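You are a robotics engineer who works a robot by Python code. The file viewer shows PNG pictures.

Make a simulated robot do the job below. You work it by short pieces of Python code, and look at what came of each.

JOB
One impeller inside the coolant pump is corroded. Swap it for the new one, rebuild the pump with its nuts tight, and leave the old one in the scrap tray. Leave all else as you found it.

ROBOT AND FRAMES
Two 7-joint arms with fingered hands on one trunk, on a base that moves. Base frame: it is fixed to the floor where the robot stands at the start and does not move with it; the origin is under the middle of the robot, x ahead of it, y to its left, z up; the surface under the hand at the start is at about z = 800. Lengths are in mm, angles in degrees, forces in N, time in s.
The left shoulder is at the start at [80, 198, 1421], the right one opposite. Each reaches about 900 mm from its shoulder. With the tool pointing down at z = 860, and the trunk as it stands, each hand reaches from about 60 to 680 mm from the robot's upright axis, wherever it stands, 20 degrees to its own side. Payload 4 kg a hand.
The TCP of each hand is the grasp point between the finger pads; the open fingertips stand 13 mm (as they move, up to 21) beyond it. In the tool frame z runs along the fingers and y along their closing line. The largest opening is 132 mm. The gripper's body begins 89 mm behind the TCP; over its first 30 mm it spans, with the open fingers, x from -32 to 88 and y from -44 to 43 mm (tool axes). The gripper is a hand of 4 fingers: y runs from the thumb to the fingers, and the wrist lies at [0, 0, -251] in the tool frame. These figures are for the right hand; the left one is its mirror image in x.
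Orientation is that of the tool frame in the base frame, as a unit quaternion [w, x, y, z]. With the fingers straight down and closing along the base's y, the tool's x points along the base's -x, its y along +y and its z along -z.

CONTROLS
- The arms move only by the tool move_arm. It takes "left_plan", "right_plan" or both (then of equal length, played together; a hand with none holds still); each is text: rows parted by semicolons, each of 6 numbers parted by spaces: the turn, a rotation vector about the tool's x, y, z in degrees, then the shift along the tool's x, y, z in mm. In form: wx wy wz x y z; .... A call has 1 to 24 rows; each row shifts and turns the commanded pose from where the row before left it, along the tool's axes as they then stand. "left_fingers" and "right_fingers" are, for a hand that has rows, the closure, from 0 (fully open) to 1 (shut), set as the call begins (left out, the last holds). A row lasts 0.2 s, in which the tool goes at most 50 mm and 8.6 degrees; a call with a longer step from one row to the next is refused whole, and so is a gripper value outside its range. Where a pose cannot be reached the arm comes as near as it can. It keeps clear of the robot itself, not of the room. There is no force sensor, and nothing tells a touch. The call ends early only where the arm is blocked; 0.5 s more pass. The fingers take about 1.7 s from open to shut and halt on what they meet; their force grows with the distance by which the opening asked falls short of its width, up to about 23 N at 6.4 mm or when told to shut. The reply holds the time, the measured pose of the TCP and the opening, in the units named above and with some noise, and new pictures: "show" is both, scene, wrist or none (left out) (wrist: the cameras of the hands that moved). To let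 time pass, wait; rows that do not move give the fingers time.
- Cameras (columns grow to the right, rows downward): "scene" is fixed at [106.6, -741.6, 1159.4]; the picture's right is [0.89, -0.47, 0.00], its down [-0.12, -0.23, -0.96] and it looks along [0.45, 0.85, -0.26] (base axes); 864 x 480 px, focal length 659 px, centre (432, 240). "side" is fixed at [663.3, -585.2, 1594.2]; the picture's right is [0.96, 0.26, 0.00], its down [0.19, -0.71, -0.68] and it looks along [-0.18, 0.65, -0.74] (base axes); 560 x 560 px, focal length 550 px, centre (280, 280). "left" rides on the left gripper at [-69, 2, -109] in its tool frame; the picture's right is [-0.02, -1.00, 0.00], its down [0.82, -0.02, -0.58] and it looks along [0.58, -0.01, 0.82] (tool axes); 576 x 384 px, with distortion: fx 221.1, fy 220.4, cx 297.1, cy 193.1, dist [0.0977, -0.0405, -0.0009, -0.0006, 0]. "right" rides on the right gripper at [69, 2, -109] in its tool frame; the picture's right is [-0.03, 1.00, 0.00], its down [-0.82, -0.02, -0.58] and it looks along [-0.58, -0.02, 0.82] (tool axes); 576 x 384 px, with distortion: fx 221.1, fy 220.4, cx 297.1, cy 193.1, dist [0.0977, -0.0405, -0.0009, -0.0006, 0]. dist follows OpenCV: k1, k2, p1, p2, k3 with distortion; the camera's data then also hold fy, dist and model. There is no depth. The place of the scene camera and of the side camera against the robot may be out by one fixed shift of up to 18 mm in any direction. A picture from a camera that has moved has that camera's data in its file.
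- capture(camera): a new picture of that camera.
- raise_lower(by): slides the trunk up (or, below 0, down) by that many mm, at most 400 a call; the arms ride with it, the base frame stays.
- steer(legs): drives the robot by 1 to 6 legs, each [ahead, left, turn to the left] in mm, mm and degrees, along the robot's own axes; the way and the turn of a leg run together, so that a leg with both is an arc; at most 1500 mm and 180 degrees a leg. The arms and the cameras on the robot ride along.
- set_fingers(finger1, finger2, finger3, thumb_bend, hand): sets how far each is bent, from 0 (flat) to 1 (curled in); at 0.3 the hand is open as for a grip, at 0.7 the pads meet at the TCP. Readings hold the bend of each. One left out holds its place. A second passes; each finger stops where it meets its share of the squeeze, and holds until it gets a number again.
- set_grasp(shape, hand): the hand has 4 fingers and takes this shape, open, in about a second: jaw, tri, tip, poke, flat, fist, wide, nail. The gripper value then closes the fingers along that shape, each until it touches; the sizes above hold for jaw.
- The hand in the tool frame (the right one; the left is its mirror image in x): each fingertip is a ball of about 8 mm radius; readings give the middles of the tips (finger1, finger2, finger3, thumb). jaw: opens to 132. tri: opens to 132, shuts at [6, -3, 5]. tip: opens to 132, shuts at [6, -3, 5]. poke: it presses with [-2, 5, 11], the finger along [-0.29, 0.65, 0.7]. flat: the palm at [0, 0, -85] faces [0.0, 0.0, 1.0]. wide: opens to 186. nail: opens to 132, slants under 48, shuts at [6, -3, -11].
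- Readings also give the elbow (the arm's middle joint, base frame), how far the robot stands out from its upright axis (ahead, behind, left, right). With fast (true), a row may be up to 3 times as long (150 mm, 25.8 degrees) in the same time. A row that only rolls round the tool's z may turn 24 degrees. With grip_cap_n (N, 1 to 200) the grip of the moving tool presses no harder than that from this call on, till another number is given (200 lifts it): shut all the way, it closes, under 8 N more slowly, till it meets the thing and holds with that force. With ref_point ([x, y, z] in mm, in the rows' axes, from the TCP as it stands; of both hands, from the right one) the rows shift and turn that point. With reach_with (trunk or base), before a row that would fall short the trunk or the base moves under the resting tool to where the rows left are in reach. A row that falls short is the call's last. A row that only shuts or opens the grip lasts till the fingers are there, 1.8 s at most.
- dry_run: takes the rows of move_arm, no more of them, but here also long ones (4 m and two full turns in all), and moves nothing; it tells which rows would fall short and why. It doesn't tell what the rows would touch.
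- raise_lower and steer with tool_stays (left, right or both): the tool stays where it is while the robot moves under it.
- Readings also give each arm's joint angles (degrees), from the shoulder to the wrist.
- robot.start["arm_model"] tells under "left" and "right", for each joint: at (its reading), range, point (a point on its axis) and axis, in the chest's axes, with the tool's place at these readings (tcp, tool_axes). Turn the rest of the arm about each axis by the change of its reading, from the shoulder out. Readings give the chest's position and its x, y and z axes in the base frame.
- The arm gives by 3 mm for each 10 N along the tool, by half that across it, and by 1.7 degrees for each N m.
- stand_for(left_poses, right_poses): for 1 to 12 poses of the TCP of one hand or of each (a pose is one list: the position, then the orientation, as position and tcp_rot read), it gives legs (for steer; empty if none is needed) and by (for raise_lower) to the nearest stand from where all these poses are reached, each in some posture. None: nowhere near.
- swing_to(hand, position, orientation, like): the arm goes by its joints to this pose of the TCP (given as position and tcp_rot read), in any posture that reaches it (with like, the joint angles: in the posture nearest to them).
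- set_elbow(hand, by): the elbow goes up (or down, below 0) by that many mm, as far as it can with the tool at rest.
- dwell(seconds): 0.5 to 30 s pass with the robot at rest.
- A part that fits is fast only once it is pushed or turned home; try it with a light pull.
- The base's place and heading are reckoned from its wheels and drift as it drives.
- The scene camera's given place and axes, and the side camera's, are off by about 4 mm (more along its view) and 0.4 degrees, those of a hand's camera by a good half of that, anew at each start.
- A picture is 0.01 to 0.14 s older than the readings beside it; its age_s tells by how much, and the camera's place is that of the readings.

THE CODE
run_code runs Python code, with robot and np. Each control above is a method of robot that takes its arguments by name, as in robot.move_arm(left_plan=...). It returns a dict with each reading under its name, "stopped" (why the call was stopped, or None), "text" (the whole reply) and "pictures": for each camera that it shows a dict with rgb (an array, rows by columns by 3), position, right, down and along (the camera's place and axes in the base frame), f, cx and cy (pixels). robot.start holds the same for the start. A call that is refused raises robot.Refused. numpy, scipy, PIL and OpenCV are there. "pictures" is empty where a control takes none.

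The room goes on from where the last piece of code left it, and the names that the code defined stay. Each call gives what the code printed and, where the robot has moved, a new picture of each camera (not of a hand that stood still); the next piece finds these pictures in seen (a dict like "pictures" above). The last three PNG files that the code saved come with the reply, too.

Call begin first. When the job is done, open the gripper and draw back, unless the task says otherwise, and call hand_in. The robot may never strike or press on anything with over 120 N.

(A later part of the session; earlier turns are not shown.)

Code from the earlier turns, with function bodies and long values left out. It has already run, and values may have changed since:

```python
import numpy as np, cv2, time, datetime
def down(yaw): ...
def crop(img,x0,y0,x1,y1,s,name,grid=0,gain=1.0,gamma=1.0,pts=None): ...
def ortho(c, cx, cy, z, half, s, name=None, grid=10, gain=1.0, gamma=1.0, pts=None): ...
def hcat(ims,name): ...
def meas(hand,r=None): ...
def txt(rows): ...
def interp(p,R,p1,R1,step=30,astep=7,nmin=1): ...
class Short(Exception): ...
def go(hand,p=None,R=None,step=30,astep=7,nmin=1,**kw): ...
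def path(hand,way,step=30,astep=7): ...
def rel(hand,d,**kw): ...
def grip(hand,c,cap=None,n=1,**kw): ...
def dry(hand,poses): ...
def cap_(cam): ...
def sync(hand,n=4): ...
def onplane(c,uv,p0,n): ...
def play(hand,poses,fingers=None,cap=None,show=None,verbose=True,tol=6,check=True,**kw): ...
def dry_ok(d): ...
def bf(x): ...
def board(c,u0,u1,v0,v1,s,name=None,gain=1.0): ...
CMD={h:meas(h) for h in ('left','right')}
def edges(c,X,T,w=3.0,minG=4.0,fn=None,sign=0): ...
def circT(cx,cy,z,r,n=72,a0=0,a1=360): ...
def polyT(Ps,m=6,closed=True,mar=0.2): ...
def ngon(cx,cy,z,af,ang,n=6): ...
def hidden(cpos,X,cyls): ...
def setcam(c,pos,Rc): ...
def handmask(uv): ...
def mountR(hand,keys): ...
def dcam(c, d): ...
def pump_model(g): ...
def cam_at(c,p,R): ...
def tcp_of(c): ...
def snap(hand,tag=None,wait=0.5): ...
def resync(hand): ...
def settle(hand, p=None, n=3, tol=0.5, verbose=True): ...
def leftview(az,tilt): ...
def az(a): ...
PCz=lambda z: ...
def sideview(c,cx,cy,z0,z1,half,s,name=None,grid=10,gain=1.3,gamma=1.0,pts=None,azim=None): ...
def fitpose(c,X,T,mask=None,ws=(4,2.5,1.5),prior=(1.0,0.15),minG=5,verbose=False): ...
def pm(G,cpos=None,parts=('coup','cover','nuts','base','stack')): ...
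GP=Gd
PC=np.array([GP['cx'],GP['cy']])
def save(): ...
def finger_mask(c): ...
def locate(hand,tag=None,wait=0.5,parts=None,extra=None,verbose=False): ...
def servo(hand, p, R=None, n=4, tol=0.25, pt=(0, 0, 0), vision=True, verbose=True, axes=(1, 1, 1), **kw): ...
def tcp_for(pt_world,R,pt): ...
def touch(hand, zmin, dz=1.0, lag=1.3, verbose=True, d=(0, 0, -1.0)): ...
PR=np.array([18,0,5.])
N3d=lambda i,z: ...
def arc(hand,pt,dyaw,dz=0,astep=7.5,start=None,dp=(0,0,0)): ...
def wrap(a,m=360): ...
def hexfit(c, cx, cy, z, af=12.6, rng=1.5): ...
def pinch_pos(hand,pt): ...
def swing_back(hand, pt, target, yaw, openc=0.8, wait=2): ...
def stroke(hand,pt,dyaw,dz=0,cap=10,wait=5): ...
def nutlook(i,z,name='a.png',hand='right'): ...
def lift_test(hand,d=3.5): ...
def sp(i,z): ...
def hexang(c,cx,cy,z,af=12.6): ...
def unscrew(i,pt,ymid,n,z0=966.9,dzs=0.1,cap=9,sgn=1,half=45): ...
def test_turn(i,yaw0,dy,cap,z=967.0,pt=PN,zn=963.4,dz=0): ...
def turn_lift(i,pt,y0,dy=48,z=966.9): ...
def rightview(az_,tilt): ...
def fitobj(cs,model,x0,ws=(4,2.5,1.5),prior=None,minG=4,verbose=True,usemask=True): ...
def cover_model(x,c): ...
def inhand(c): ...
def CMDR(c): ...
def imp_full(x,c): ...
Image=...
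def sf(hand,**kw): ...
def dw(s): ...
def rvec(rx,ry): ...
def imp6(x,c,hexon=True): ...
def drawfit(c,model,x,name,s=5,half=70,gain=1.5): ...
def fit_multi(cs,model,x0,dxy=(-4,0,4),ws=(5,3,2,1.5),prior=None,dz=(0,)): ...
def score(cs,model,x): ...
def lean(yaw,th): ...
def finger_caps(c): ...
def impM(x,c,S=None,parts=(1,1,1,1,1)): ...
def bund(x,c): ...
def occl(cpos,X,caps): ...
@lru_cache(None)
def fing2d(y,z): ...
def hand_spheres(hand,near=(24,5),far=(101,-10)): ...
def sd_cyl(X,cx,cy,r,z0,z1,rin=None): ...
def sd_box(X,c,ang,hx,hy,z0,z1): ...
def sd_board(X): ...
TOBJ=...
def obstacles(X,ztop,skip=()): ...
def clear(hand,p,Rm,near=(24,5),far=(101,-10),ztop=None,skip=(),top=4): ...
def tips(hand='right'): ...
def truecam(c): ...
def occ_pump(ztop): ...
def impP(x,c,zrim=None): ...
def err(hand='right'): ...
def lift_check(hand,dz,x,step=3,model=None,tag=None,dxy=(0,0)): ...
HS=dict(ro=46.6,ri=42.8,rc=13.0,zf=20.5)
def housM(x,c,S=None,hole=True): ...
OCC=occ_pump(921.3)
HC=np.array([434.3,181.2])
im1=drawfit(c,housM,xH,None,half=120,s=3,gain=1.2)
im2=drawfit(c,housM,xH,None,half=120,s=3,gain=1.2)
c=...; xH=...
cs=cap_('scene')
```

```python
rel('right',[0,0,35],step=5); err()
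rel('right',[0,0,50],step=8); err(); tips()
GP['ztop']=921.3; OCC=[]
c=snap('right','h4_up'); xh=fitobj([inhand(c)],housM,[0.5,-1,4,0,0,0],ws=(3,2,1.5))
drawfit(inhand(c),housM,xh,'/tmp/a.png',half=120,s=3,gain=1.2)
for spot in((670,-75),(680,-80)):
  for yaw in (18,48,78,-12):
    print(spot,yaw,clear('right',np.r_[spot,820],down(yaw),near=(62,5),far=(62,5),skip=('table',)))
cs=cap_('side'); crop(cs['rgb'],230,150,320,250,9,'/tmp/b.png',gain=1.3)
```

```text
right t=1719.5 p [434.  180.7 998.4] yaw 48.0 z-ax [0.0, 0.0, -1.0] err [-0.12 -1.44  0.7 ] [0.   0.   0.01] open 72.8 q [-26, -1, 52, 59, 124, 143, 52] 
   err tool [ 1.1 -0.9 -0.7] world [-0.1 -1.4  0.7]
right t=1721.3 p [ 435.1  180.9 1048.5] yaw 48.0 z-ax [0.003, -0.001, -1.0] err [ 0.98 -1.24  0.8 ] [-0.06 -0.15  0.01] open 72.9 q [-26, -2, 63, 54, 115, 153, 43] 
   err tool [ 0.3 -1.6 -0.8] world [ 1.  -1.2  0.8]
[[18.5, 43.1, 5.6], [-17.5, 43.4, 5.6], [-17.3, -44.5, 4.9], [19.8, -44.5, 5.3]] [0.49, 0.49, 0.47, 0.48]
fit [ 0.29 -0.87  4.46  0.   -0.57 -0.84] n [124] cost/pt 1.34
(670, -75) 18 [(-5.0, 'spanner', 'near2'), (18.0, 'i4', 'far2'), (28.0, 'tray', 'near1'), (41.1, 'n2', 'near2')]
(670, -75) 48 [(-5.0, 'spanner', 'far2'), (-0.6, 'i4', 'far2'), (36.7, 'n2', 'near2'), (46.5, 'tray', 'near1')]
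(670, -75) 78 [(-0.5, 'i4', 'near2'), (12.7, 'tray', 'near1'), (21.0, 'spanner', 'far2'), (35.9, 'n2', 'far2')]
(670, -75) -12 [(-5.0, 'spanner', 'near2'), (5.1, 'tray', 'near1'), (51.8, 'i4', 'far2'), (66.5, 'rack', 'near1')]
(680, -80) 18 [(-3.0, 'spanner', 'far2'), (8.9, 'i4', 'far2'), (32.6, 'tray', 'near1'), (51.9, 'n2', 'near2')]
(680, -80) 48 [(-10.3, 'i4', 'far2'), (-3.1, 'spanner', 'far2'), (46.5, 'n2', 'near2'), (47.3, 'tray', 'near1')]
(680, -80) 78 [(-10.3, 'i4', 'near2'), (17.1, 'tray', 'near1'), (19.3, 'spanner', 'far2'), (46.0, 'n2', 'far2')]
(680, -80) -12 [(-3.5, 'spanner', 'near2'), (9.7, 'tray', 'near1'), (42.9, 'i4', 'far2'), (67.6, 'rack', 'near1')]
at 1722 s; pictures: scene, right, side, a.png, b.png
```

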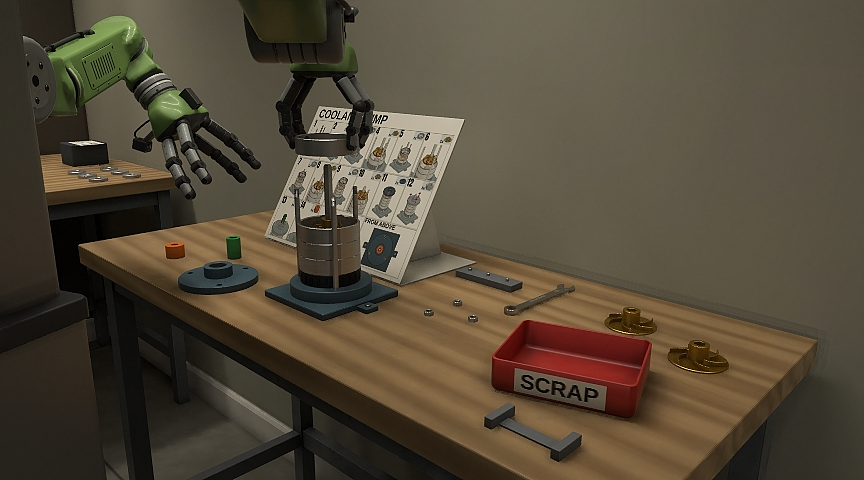

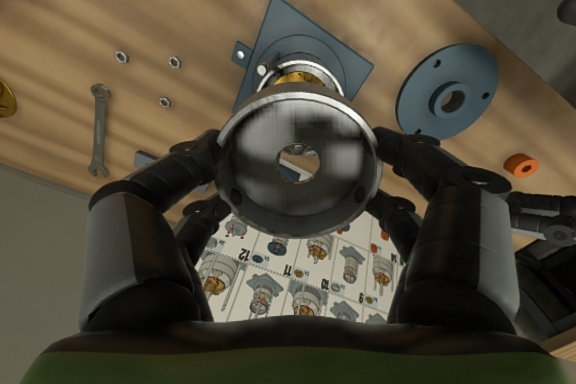

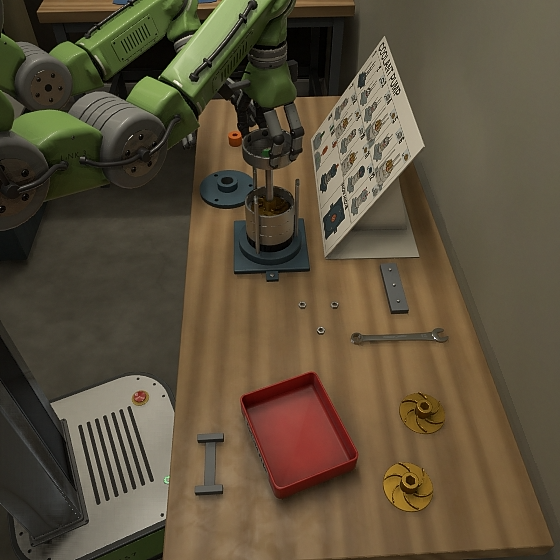

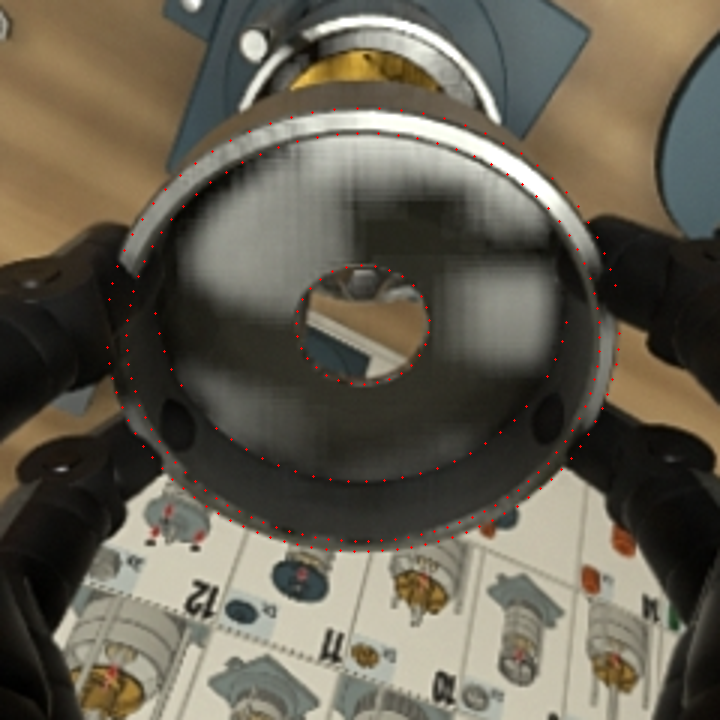

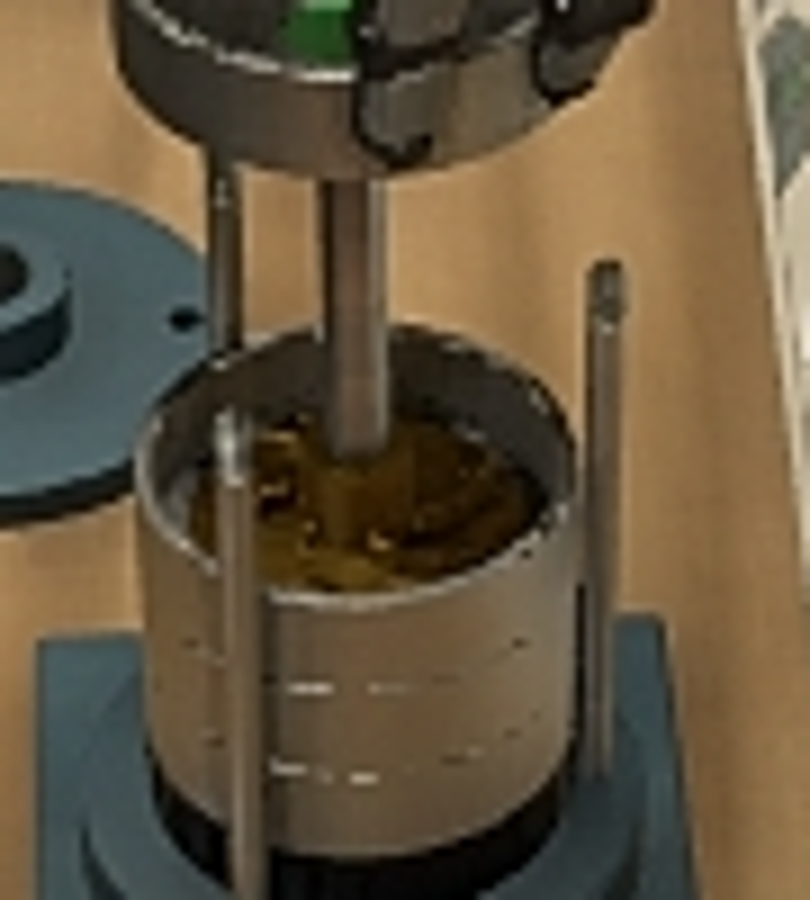

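```python
res_=[]
for x_ in range(640,700,6):
  for y_ in range(-100,-55,6):
    for yaw in (60,70,80,90,100,110):
        cl=clear('right',np.r_[x_,y_,820.],down(yaw),near=(60,5),far=(60,5),skip=('table',),top=1)[0]
        D=obstacles(np.array([[x_,y_,806.]]),921.3,('table',)); b=min(v[0] for v in D.values())-46.6
        res_.append((round(min(cl[0],b),1),x_,y_,yaw,cl,round(b,1)))
res_.sort(reverse=True); print(*res_[:5],sep='\n')
_,x_,y_,yawH,_,_=res_[0]; SH4=np.array([x_,y_],float)
way=[(np.array([500,50,1045.]),down(55)),(np.array([600,-30,930.]),down(70)),(np.r_[SH4,870],down(yawH))]
play('right',path('right',way,step=25,astep=5),tol=12)
settle('right',np.r_[SH4,870],n=2,tol=1)
c=snap('right','h4_t'); xh=fitobj([inhand(c)],housM,[0.5,-1,4,0,0,0],ws=(3,2,1.5))
Image.fromarray(np.clip(c['rgb']*1.5,0,255).astype('uint8')).resize((1152,768),Image.BICUBIC).save('/tmp/a.png')
cs=cap_('side'); crop(cs['rgb'],230,150,320,250,9,'/tmp/b.png',gain=1.3)
```

```text
(np.float64(13.4), 652, -82, 60, (14.3, 'i4', 'far2'), np.float64(13.4))
(np.float64(12.5), 688, -70, 110, (16.3, 'i4', 'near2'), np.float64(12.5))
(np.float64(10.7), 682, -70, 110, (12.6, 'tray', 'near1'), np.float64(10.7))
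(10.6, 688, -76, 110, (10.6, 'i4', 'near2'), np.float64(11.9))
(np.float64(10.2), 694, -70, 110, (15.0, 'i4', 'near2'), np.float64(10.2))
right t=1725.8 p [654.4 -85.7 871.6] yaw 60.2 z-ax [-0.004, -0.0, -1.0] err [ 2.4 -3.7  1.6] [-0.02  0.26  0.16] open 73.0 q [20, -4, 45, 49, 145, 110, 14] 
right t=1728.7 p [652.  -80.5 869.9] yaw 60.2 z-ax [0.001, -0.002, -1.0] err [ 0.   1.5 -0.1] [-0.1  -0.06  0.16] open 73.0 q [19, -4, 45, 49, 145, 109, 15] 
fit [ 0.94 -0.64  1.99  0.    1.11 -1.45] n [139] cost/pt 1.35
at 1729 s; pictures: scene, right, side, a.png, b.png
```

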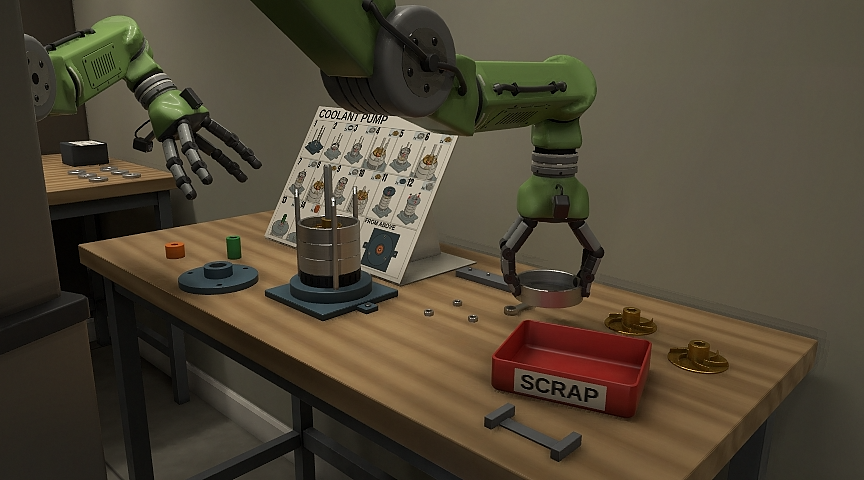

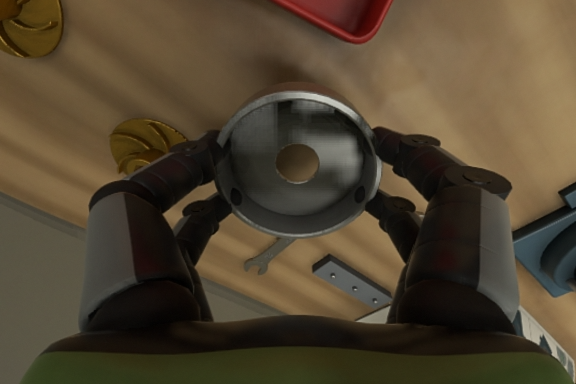

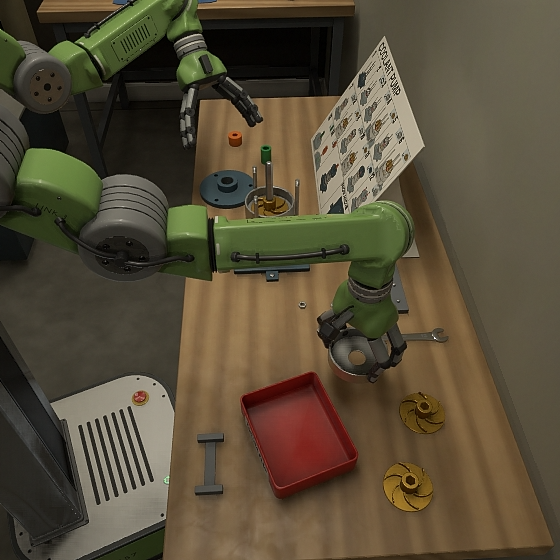

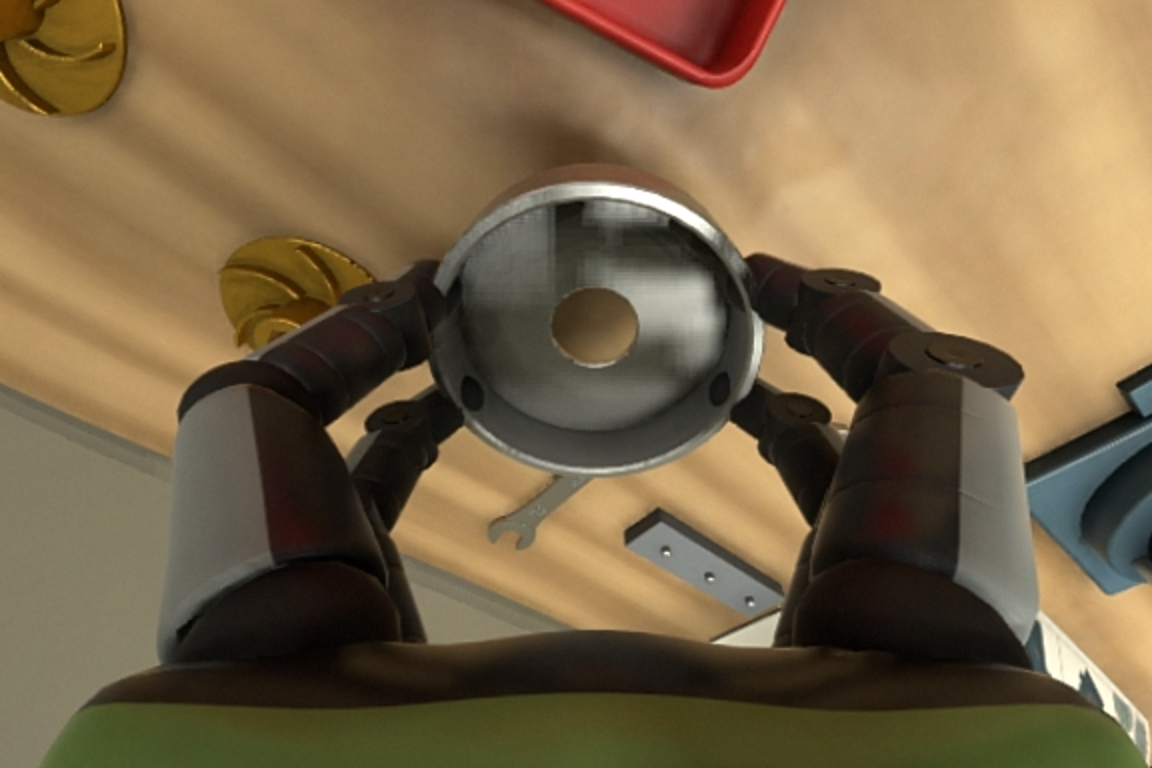

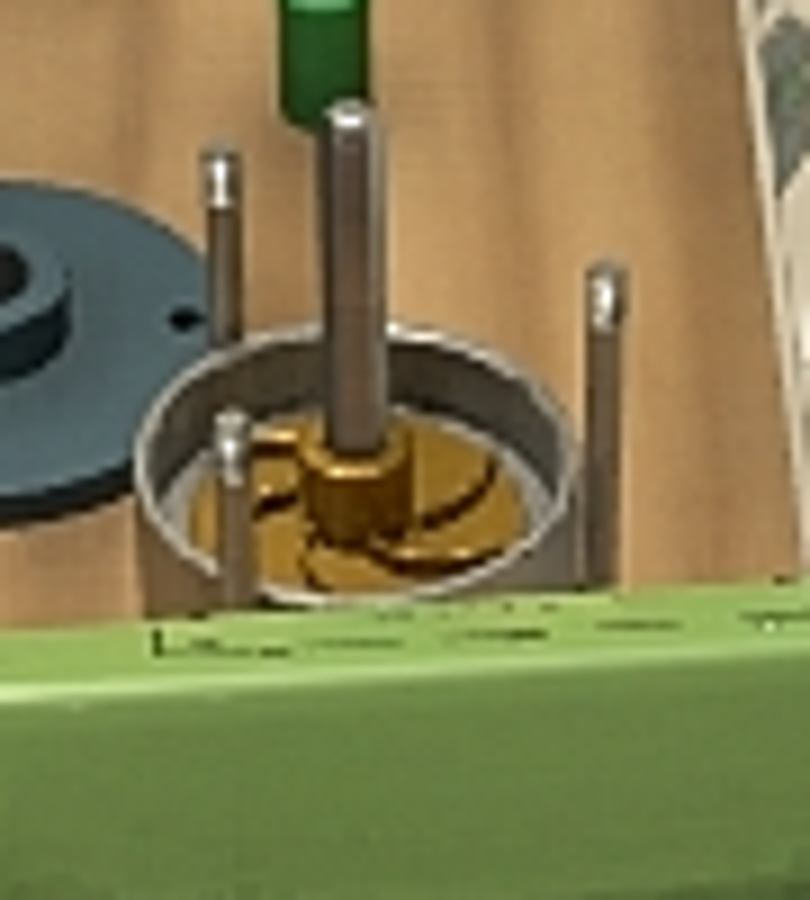

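```python
def lower(hand,zmin,dz=1.2,thr=1.6,verbose=True):
    lags=[]
    while True:
        rel(hand,[0,0,-dz],verbose=False); p,_=meas(hand); lag=p[2]-CMD[hand][0][2]; lags.append(lag)
        base=np.median(lags[:3]) if len(lags)>=3 else None
        if verbose: print(f'({p[2]:.1f} {lag:.1f})',end=' ')
        if base is not None and len(lags)>3 and lag-base>thr: print('touch'); return True
        if CMD[hand][0][2]<zmin: print('zmin'); return False
go('right',np.r_[SH4,828],yawH,step=10); settle('right',np.r_[SH4,827],n=1,tol=1)
lower('right',813)
grip('right',0.22,n=6); tips()
rel('right',[0,0,35],step=8)
c=snap('right','h4_table'); x=fit_multi([c],housM,[*SH4,824.2,0,0,0],dxy=(-2,2),ws=(3,2,1.5)); XH4=x.copy()
drawfit(c,housM,x,'/tmp/a.png',half=100,s=4,gain=1.5)
TOBJ['h4']=(x[0],x[1],46.6,824.2)
rel('right',[0,0,80])
```

```text
right t=1730.5 p [650.3 -81.5 827.4] yaw 60.2 z-ax [-0.002, -0.001, -1.0] err [-1.7  0.5 -0.6] [-0.06  0.1   0.16] open 73.0 q [19, -1, 38, 48, 148, 102, 18] 
right t=1731.6 p [652.5 -81.5 827. ] yaw 60.2 z-ax [-0.002, -0.001, -1.0] err [0.5 0.5 0. ] [-0.06  0.1   0.16] open 73.0 q [19, 0, 38, 47, 148, 102, 18] 
(825.8 0.0) (825.1 0.5) (822.7 -0.7) (821.2 -1.0) (822.3 1.3) (819.5 -0.3) (818.8 0.2) (818.6 1.2) (818.5 2.3) touch
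right t=1738.1 p [653.4 -83.2 816.3] yaw 60.2 z-ax [0.001, -0.002, -1.0] err [ 1.4 -1.2  0.1] [-0.1  -0.06  0.16] open 102.6 q [19, 1, 36, 46, 149, 100, 20] 
[[17.9, 59.9, 5.6], [-17.2, 59.1, 5.7], [-18.4, -60.4, 5.2], [18.1, -59.8, 4.7]] [0.39, 0.39, 0.39, 0.39]
right t=1739.5 p [652.4 -81.  850.9] yaw 60.2 z-ax [0.0, 0.0, -1.0] err [ 0.4  1.  -0.3] [0.   0.   0.16] open 102.6 q [19, -3, 42, 50, 146, 107, 16] 
best 4349.5 [654.23 -81.96 822.68  -0.     1.45   0.1 ]
right t=1740.9 p [650.7 -82.2 929.7] yaw 60.1 z-ax [0.004, -0.002, -1.0] err [-1.3 -0.2 -1.5] [-0.14 -0.21  0.1 ] open 102.6 q [19, -8, 54, 54, 137, 124, 7]
at 1741 s; pictures: scene, right, side, a.png
```

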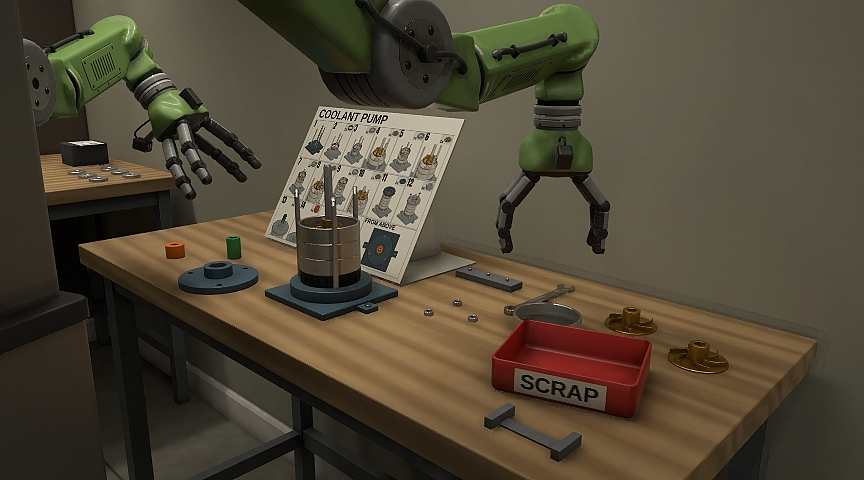

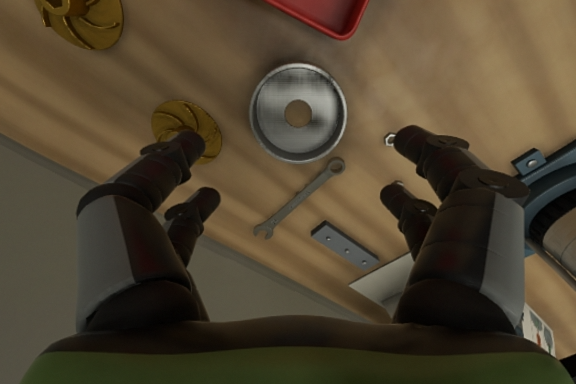

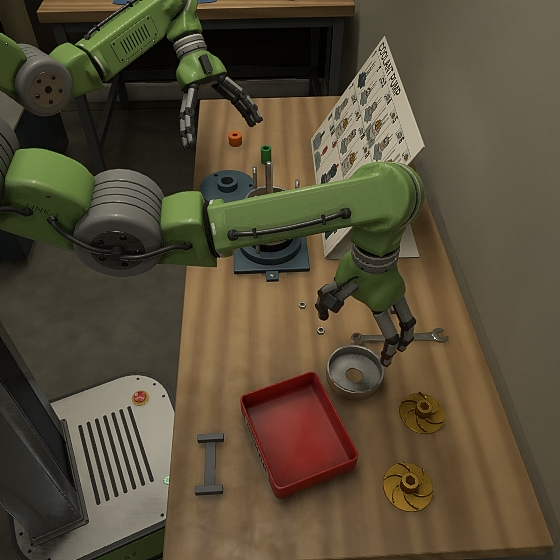

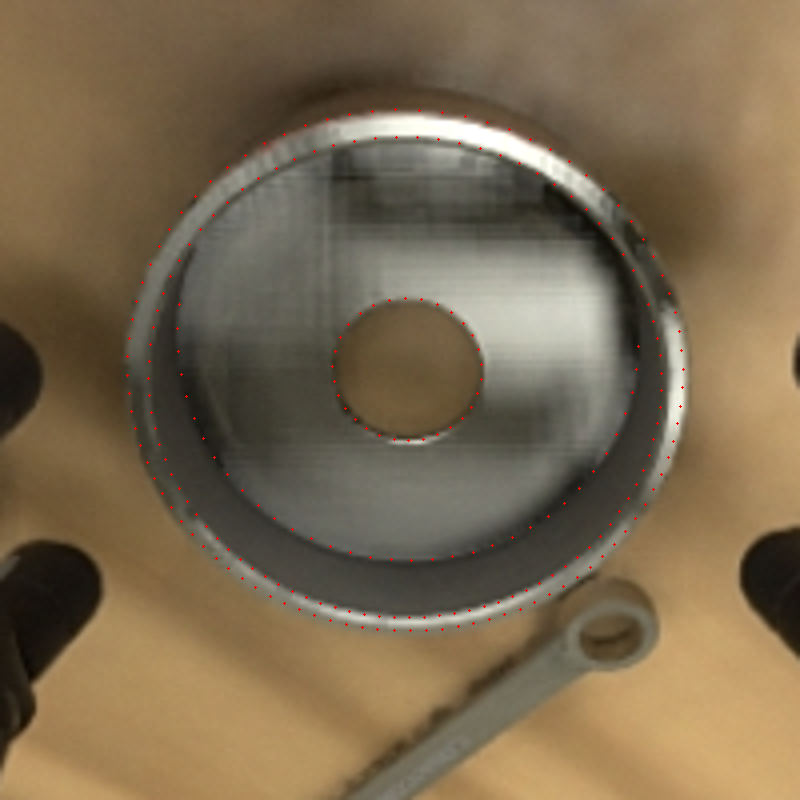

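```python
def edge_dist(p):
    d1=(np.array(p)-[314,0])@az(17.9)[:2]; d2=(np.array(p)-[452,-429])@az(107.9)[:2]
    return min(d1,d2,520-d1)
res_=[]
for x_ in range(400,530,10):
  for y_ in range(-110,60,10):
    D=obstacles(np.array([[x_,y_,806.]]),921.3,('table',)); b=min(min(v[0] for v in D.values()),edge_dist((x_,y_)))-36
    if b<15: continue
    for yaw in (-42,18,78,138):
        p=tcp_for([x_,y_,817],yaw,PR); ds=np.hypot(p[0]-248,p[1]+229)
        if ds<315: continue
        cl=clear('right',p,down(yaw),near=(25,5),far=(74,5),skip=('table',),top=1)[0]
        res_.append((round(float(min(cl[0],b)),1),x_,y_,yaw,cl,round(float(b),1),round(float(ds))))
res_.sort(reverse=True); print(*res_[:10],sep='\n')
sf('right',finger1=0.5,thumb_bend=0.5,finger2=0.3,finger3=0.3)
go('right',[600,0,1050],30,tol=12)
go('right',tcp_for([*PC,1045],18,PR),18,tol=12)
sf('right',finger1=0.55,thumb_bend=0.55); dw(1); tips()
servo('right',[*PC,1025],18,pt=PR,tol=0.8,n=2)
go('right',CMD['right'][0]+[0,0,-45],18,step=12)
c=locate('right','i3a'); print(c['true'][0]); tips()
ortho(c,*PC,905,50,9,'/tmp/a.png',gain=1.1)
```

```text
(26.2, 480, -30, 18, (26.2, 'tray', 'far1'), 46.4, 322)
(23.5, 480, -20, 18, (23.5, 'plate', 'far2'), 38.6, 329)
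(23.4, 490, -20, 18, (23.4, 'n0', 'far2'), 32.4, 336)
(21.6, 510, -60, 78, (21.6, 'n2', 'far2'), 38.3, 325)
(20.4, 470, -20, 18, (20.4, 'plate', 'far2'), 45.5, 321)
(20.2, 500, -60, 78, (20.2, 'n2', 'far2'), 44.6, 317)
(19.9, 490, -10, 138, (19.9, 'n0', 'far2'), 24.5, 325)
(19.9, 480, -10, 138, (19.9, 'plate', 'far2'), 31.3, 318)
(19.7, 490, -30, 18, (19.7, 'n0', 'far2'), 40.8, 330)
(18.5, 500, -10, 18, (20.2, 'plate', 'far2'), 18.5, 351)
right t=1744.4 p [ 598.6   -0.7 1051.3] yaw 30.1 z-ax [0.002, 0.001, -1.0] err [-1.4 -0.7  1.3] [ 0.03 -0.11  0.13] open 63.9 q [6, -13, 74, 54, 117, 151, 30] 
right t=1747.2 p [ 453.3  187.  1050.1] yaw 18.2 z-ax [0.002, 0.0, -1.0] err [0.92 0.33 0.1 ] [ 0.02 -0.11  0.19] open 64.1 q [-24, 1, 61, 51, 119, 149, 75] 
[[18.2, 32.8, 4.3], [-19.4, 74.0, 5.0], [-17.7, -74.0, 5.2], [19.5, -31.1, 5.0]] [0.55, 0.3, 0.3, 0.56]
  servo 0 [ -1.45  -0.69 -19.94] [-0.12  0.13 -0.23]
  servo 1 [ 0.55  0.37 -0.92] [-0.17  0.15 -0.25]
right t=1752.8 p [449.5 187.6 985.9] yaw 18.2 z-ax [0.004, -0.001, -1.0] err [-2.33  1.3  -0.02] [-0.08 -0.24  0.19] open 49.1 q [-24, 3, 48, 57, 127, 138, 83] 
[450.17 187.61 985.42]
[[18.2, 32.8, 4.3], [-19.4, 74.0, 5.0], [-17.7, -74.0, 5.2], [19.5, -31.1, 5.0]] [0.55, 0.3, 0.3, 0.56]
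at 1753 s; pictures: scene, right, side, a.png
```

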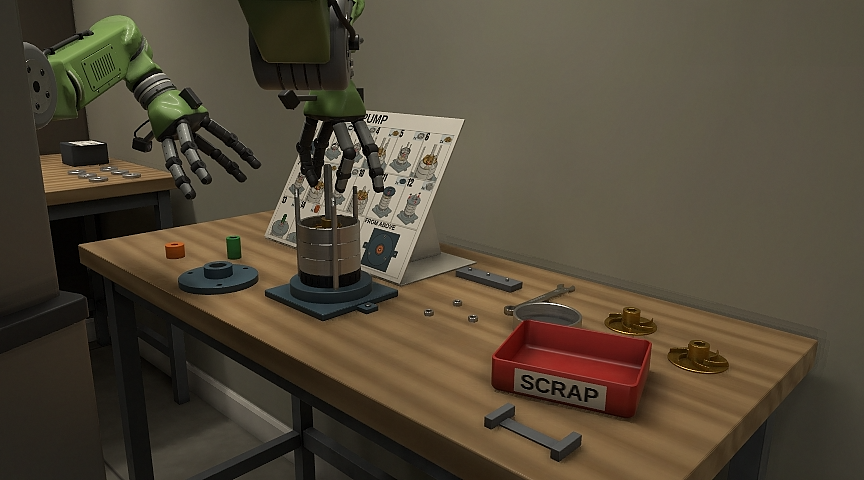

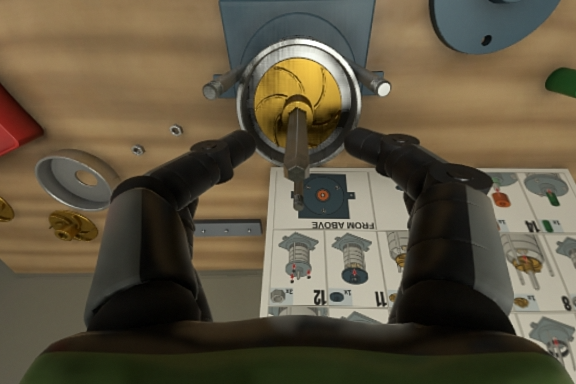

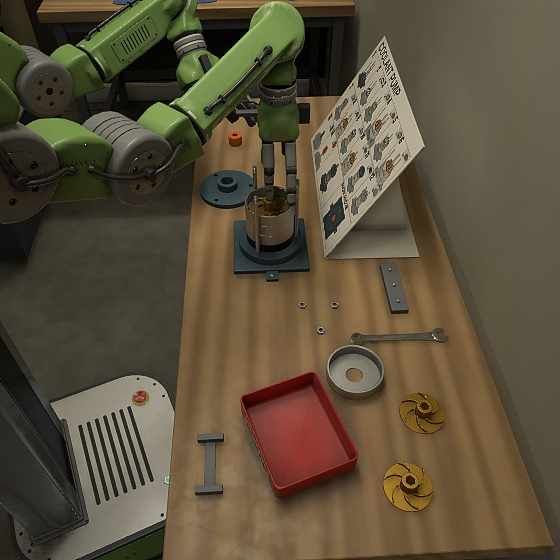

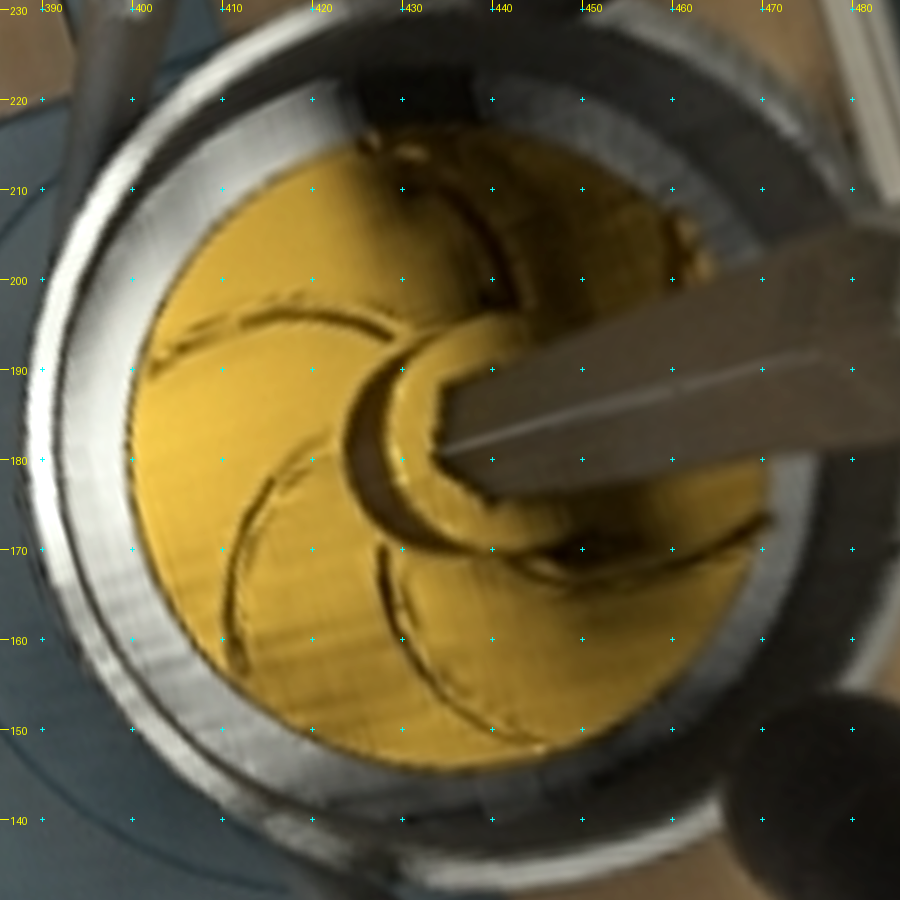

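```python
servo('right',[*PC,975],18,pt=PR,tol=0.6,n=2)
sf('right',finger1=0.6,thumb_bend=0.6); dw(1); tips()
go('right',CMD['right'][0]+[0,0,-40],18,step=8,cap=20)
servo('right',[*PC,932],18,pt=PR,tol=0.5,n=2)
go('right',CMD['right'][0]+[0,0,-8],18,step=4)
servo('right',[*PC,920.7],18,pt=PR,tol=0.5,n=3); tips(); err()
for f,b in ((0.625,0.625),(0.645,0.64),(0.675,0.645)):
    sf('right',finger1=f,thumb_bend=b); dw(0.7); tips(); err()
OCC=occ_pump(921.3)
c=locate('right','i3c'); print(c['true'][0])
x3=fit_multi([c],impP,[*PC,927.5,18,0,0],dxy=(0,),ws=(3,2,1.5)); im1=drawfit(c,impP,x3,None,half=90,s=4,gain=1.2)
for k in range(3):
    x3,c=lift_check('right',2,x3,step=2)
im2=drawfit(c,impP,x3,None,half=90,s=4,gain=1.2)
hcat([im1,im2],'/tmp/a.png')
cs=cap_('scene'); crop(cs['rgb'],270,140,390,260,7,'/tmp/b.png',gain=1.3)
```

```text
servo 0 [ 2.15 -0.81 -5.42] [-0.02  0.21 -0.29]
  servo 1 [-0.53  0.42 -0.7 ] [-0.08  0.13 -0.32]
[[17.7, 23.9, 4.9], [-19.4, 74.0, 5.0], [-17.7, -74.0, 5.2], [19.3, -23.8, 4.6]] [0.6, 0.3, 0.3, 0.6]
right t=1758.3 p [452.3 186.7 939. ] yaw 18.2 z-ax [-0.002, -0.0, -1.0] err [-0.61  0.45 -1.7 ] [-0.02  0.11  0.19] open 33.8 q [-24, 5, 40, 58, 134, 128, 90] 
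  servo 0 [-0.8   1.68 -2.73] [ 0.07 -0.01 -0.18]
  servo 1 [-0.31  0.19 -0.08] [-0.05  0.01 -0.17]
right t=1760.5 p [453.4 188.7 928.1] yaw 18.2 z-ax [0.0, 0.0, -1.0] err [ 0.71  2.22 -0.98] [0.   0.   0.19] open 33.8 q [-24, 6, 38, 58, 136, 126, 92] 
  servo 0 [-0.12 -0.98 -2.7 ] [ 0.08 -0.12 -0.15]
  servo 1 [0.55 0.64 0.19] [ 0.03  0.03 -0.18]
  servo 2 [-0.06  0.86 -0.63] [-0.03  0.05 -0.2 ]
  servo 3 [ 0.24 -0.31 -0.17] [ 0.07  0.09 -0.19]
[[17.5, 24.6, 5.8], [-19.4, 74.0, 5.0], [-17.7, -74.0, 5.2], [19.2, -22.5, 5.6]] [0.6, 0.3, 0.3, 0.6]
   err tool [0.6 0.8 0.2] world [-0.8  0.6 -0.2]
[[17.8, 21.4, 4.5], [-19.4, 74.0, 5.0], [-17.7, -74.0, 5.2], [18.9, -22.1, 3.6]] [0.62, 0.3, 0.3, 0.61]
   err tool [0.3 0.8 0.4] world [-0.5  0.7 -0.4]
[[18.0, 17.4, 6.3], [-19.4, 74.0, 5.0], [-17.7, -74.0, 5.2], [17.5, -18.1, 4.0]] [0.64, 0.3, 0.3, 0.63]
   err tool [0.4 0.1 1.2] world [-0.4 -0.1 -1.2]
[[17.6, 15.2, 7.5], [-19.4, 74.0, 5.0], [-17.7, -74.0, 5.2], [18.6, -18.8, 5.4]] [0.65, 0.3, 0.3, 0.63]
   err tool [-0.7  1.  -0.5] world [0.4 1.2 0.5]
[452.59 188.35 926.39]
best 1972.7 [435.41 180.96 927.76  18.    -0.15   0.9 ]
tcp [452.5 187.9 927. ] imp [435.3 181.  928.4  18.   -0.1   0.6] rel z 1.4 err [ 0.6  1.1 -1.1] [17.6, 15.2, 7.5] [19.3, -18.6, 4.5]
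tcp [452.6 187.9 928.5] imp [435.3 181.2 928.7  18.   -0.2   0.8] rel z 0.3 err [ 1.   0.5 -2.5] [17.6, 17.4, 6.9] [19.3, -18.6, 4.5]
tcp [452.2 188.  930.3] imp [435.3 181.5 929.9  18.   -0.5   1.2] rel z -0.3 err [-0.   0.9 -2.5] [17.7, 15.9, 7.2] [19.3, -18.6, 4.5]
at 1774 s; pictures: scene, right, side, a.png, b.png
```

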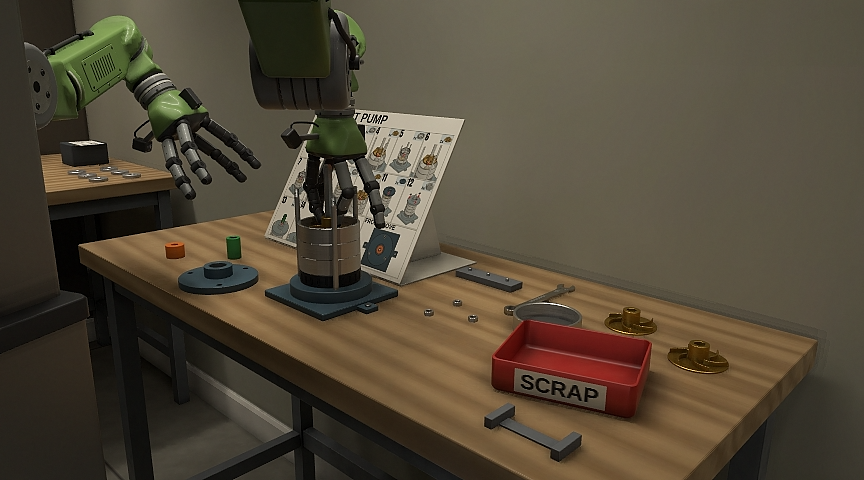

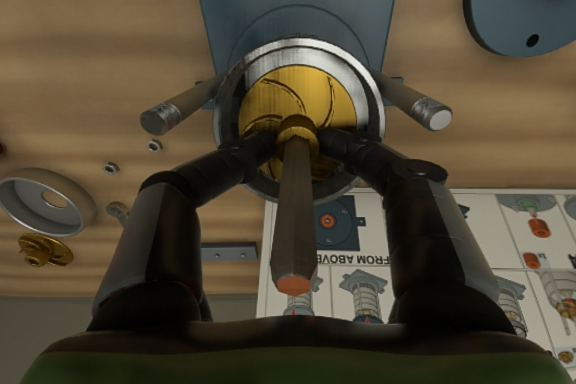

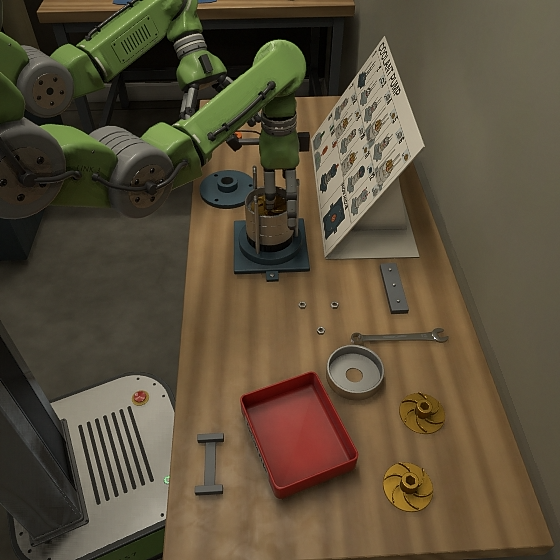

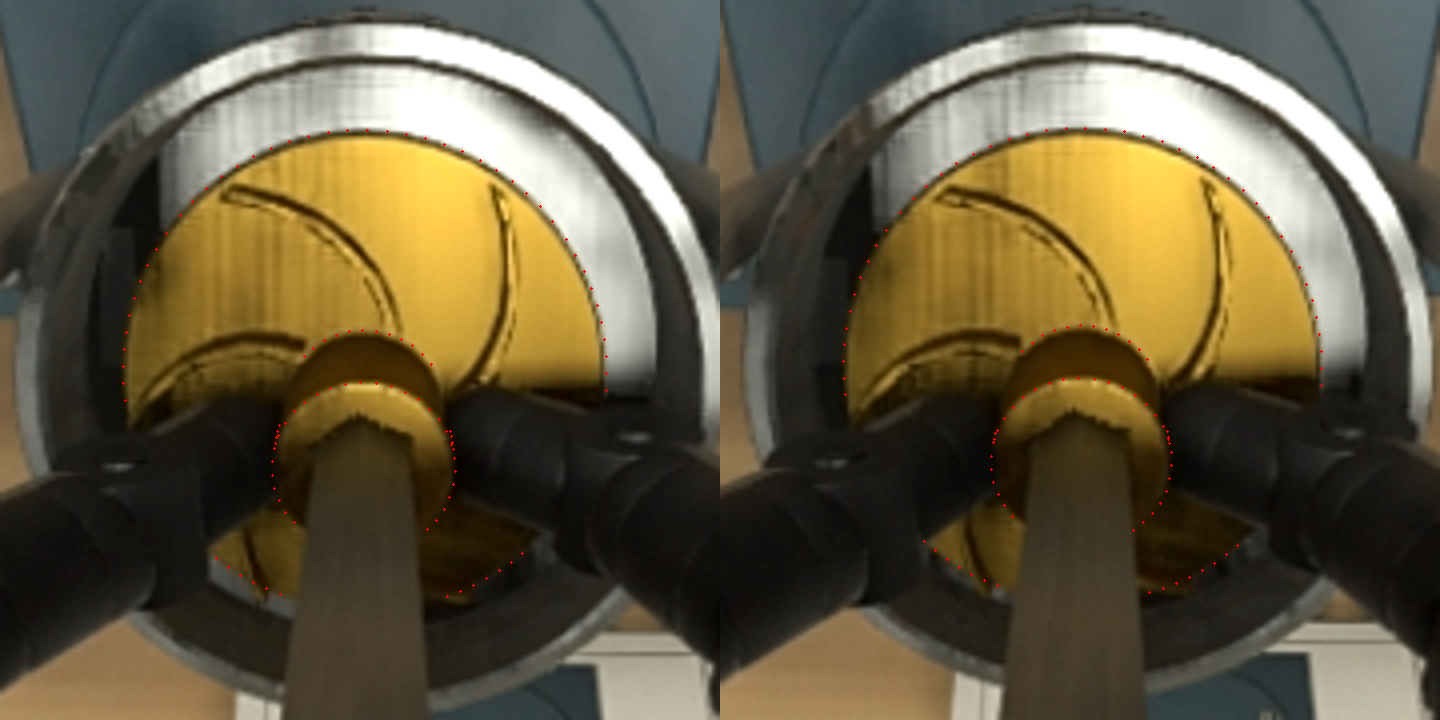

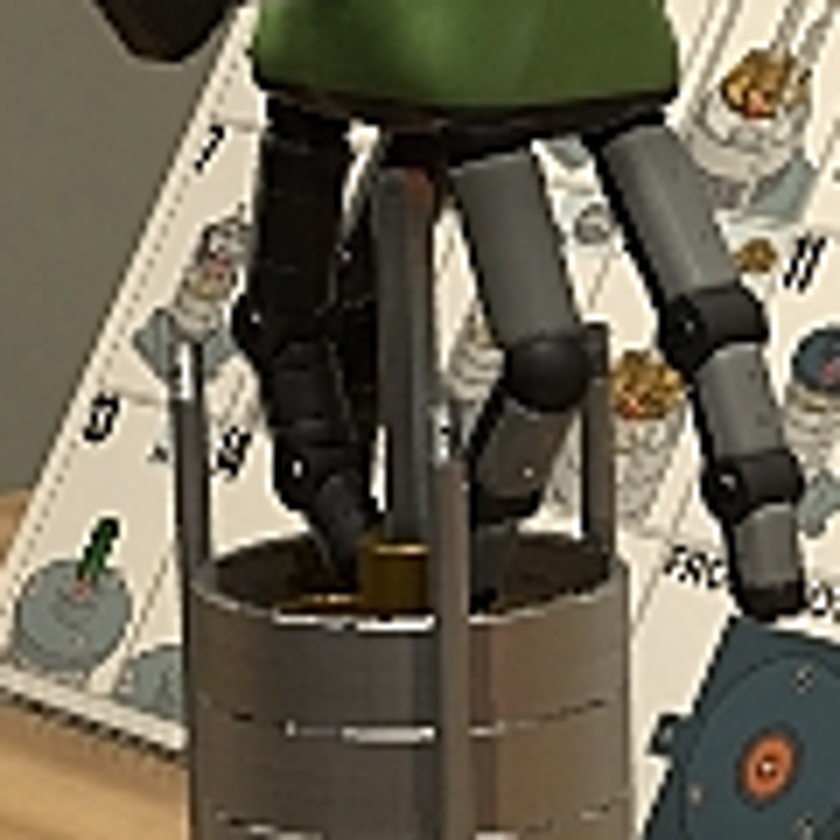

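```python
d=np.array([0.4,0.7])
for k in range(8):
    x3,c=lift_check('right',6 if k<2 else 10,x3,dxy=d)
    e=meas('right')[0]-CMD['right'][0]; d=np.clip(e[:2]*0.35,-0.5,0.5)
    if x3[2]-c['true'][0][2]<-2.8: print('slipping'); break
drawfit(c,impP,x3,'/tmp/a.png',half=90,s=4,gain=1.2)
cs=cap_('scene'); crop(cs['rgb'],270,110,390,230,7,'/tmp/b.png',gain=1.3)
```

```text
tcp [452.8 188.3 936.9] imp [435.3 181.1 936.6  18.   -0.3   0.9] rel z -0.3 err [ 0.5 -0.3 -0.9] [17.7, 15.9, 7.2] [19.3, -18.6, 4.5]
tcp [453.5 188.8 943.3] imp [435.4 181.1 942.4  18.   -0.2   0.9] rel z -0.9 err [ 0.3  1.3 -0.9] [17.7, 15.9, 7.2] [18.8, -18.8, 4.9]
tcp [453.5 189.4 953. ] imp [435.5 181.1 952.1  18.    0.    0.7] rel z -0.9 err [ 1.6  1.  -1.1] [18.1, 16.0, 6.8] [18.8, -18.8, 4.9]
tcp [452.4 188.7 963.5] imp [434.2 180.3 962.1  18.    0.7   1.1] rel z -1.4 err [-0.5 -0.4 -0.7] [18.1, 16.0, 6.8] [18.8, -18.8, 4.9]
tcp [453.2 189.4 974.1] imp [435.4 180.8 972.2  18.    0.1   0.9] rel z -1.9 err [-0.1  0.1  0.4] [18.1, 16.0, 6.8] [18.8, -18.8, 4.9]
tcp [453.2 189.7 983. ] imp [435.3 181.  981.3  18.    0.4   0.9] rel z -1.7 err [ 0.2  0.9 -1.1] [18.1, 16.0, 6.8] [18.8, -18.8, 4.9]
tcp [453.1 189.9 992.5] imp [435.2 181.3 990.3  18.   -0.4   1. ] rel z -2.2 err [ 0.2  0.9 -2.4] [18.1, 16.0, 6.8] [18.8, -18.8, 4.9]
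tcp [ 452.7  190.6 1003.1] imp [ 435.   181.8 1000.2   18.    -0.8    0.7] rel z -2.8 err [-1.3  1.7 -1.1] [19.0, 13.7, 6.8] [19.1, -19.8, 4.8]
slipping
at 1787 s; pictures: scene, right, side, a.png, b.png
```

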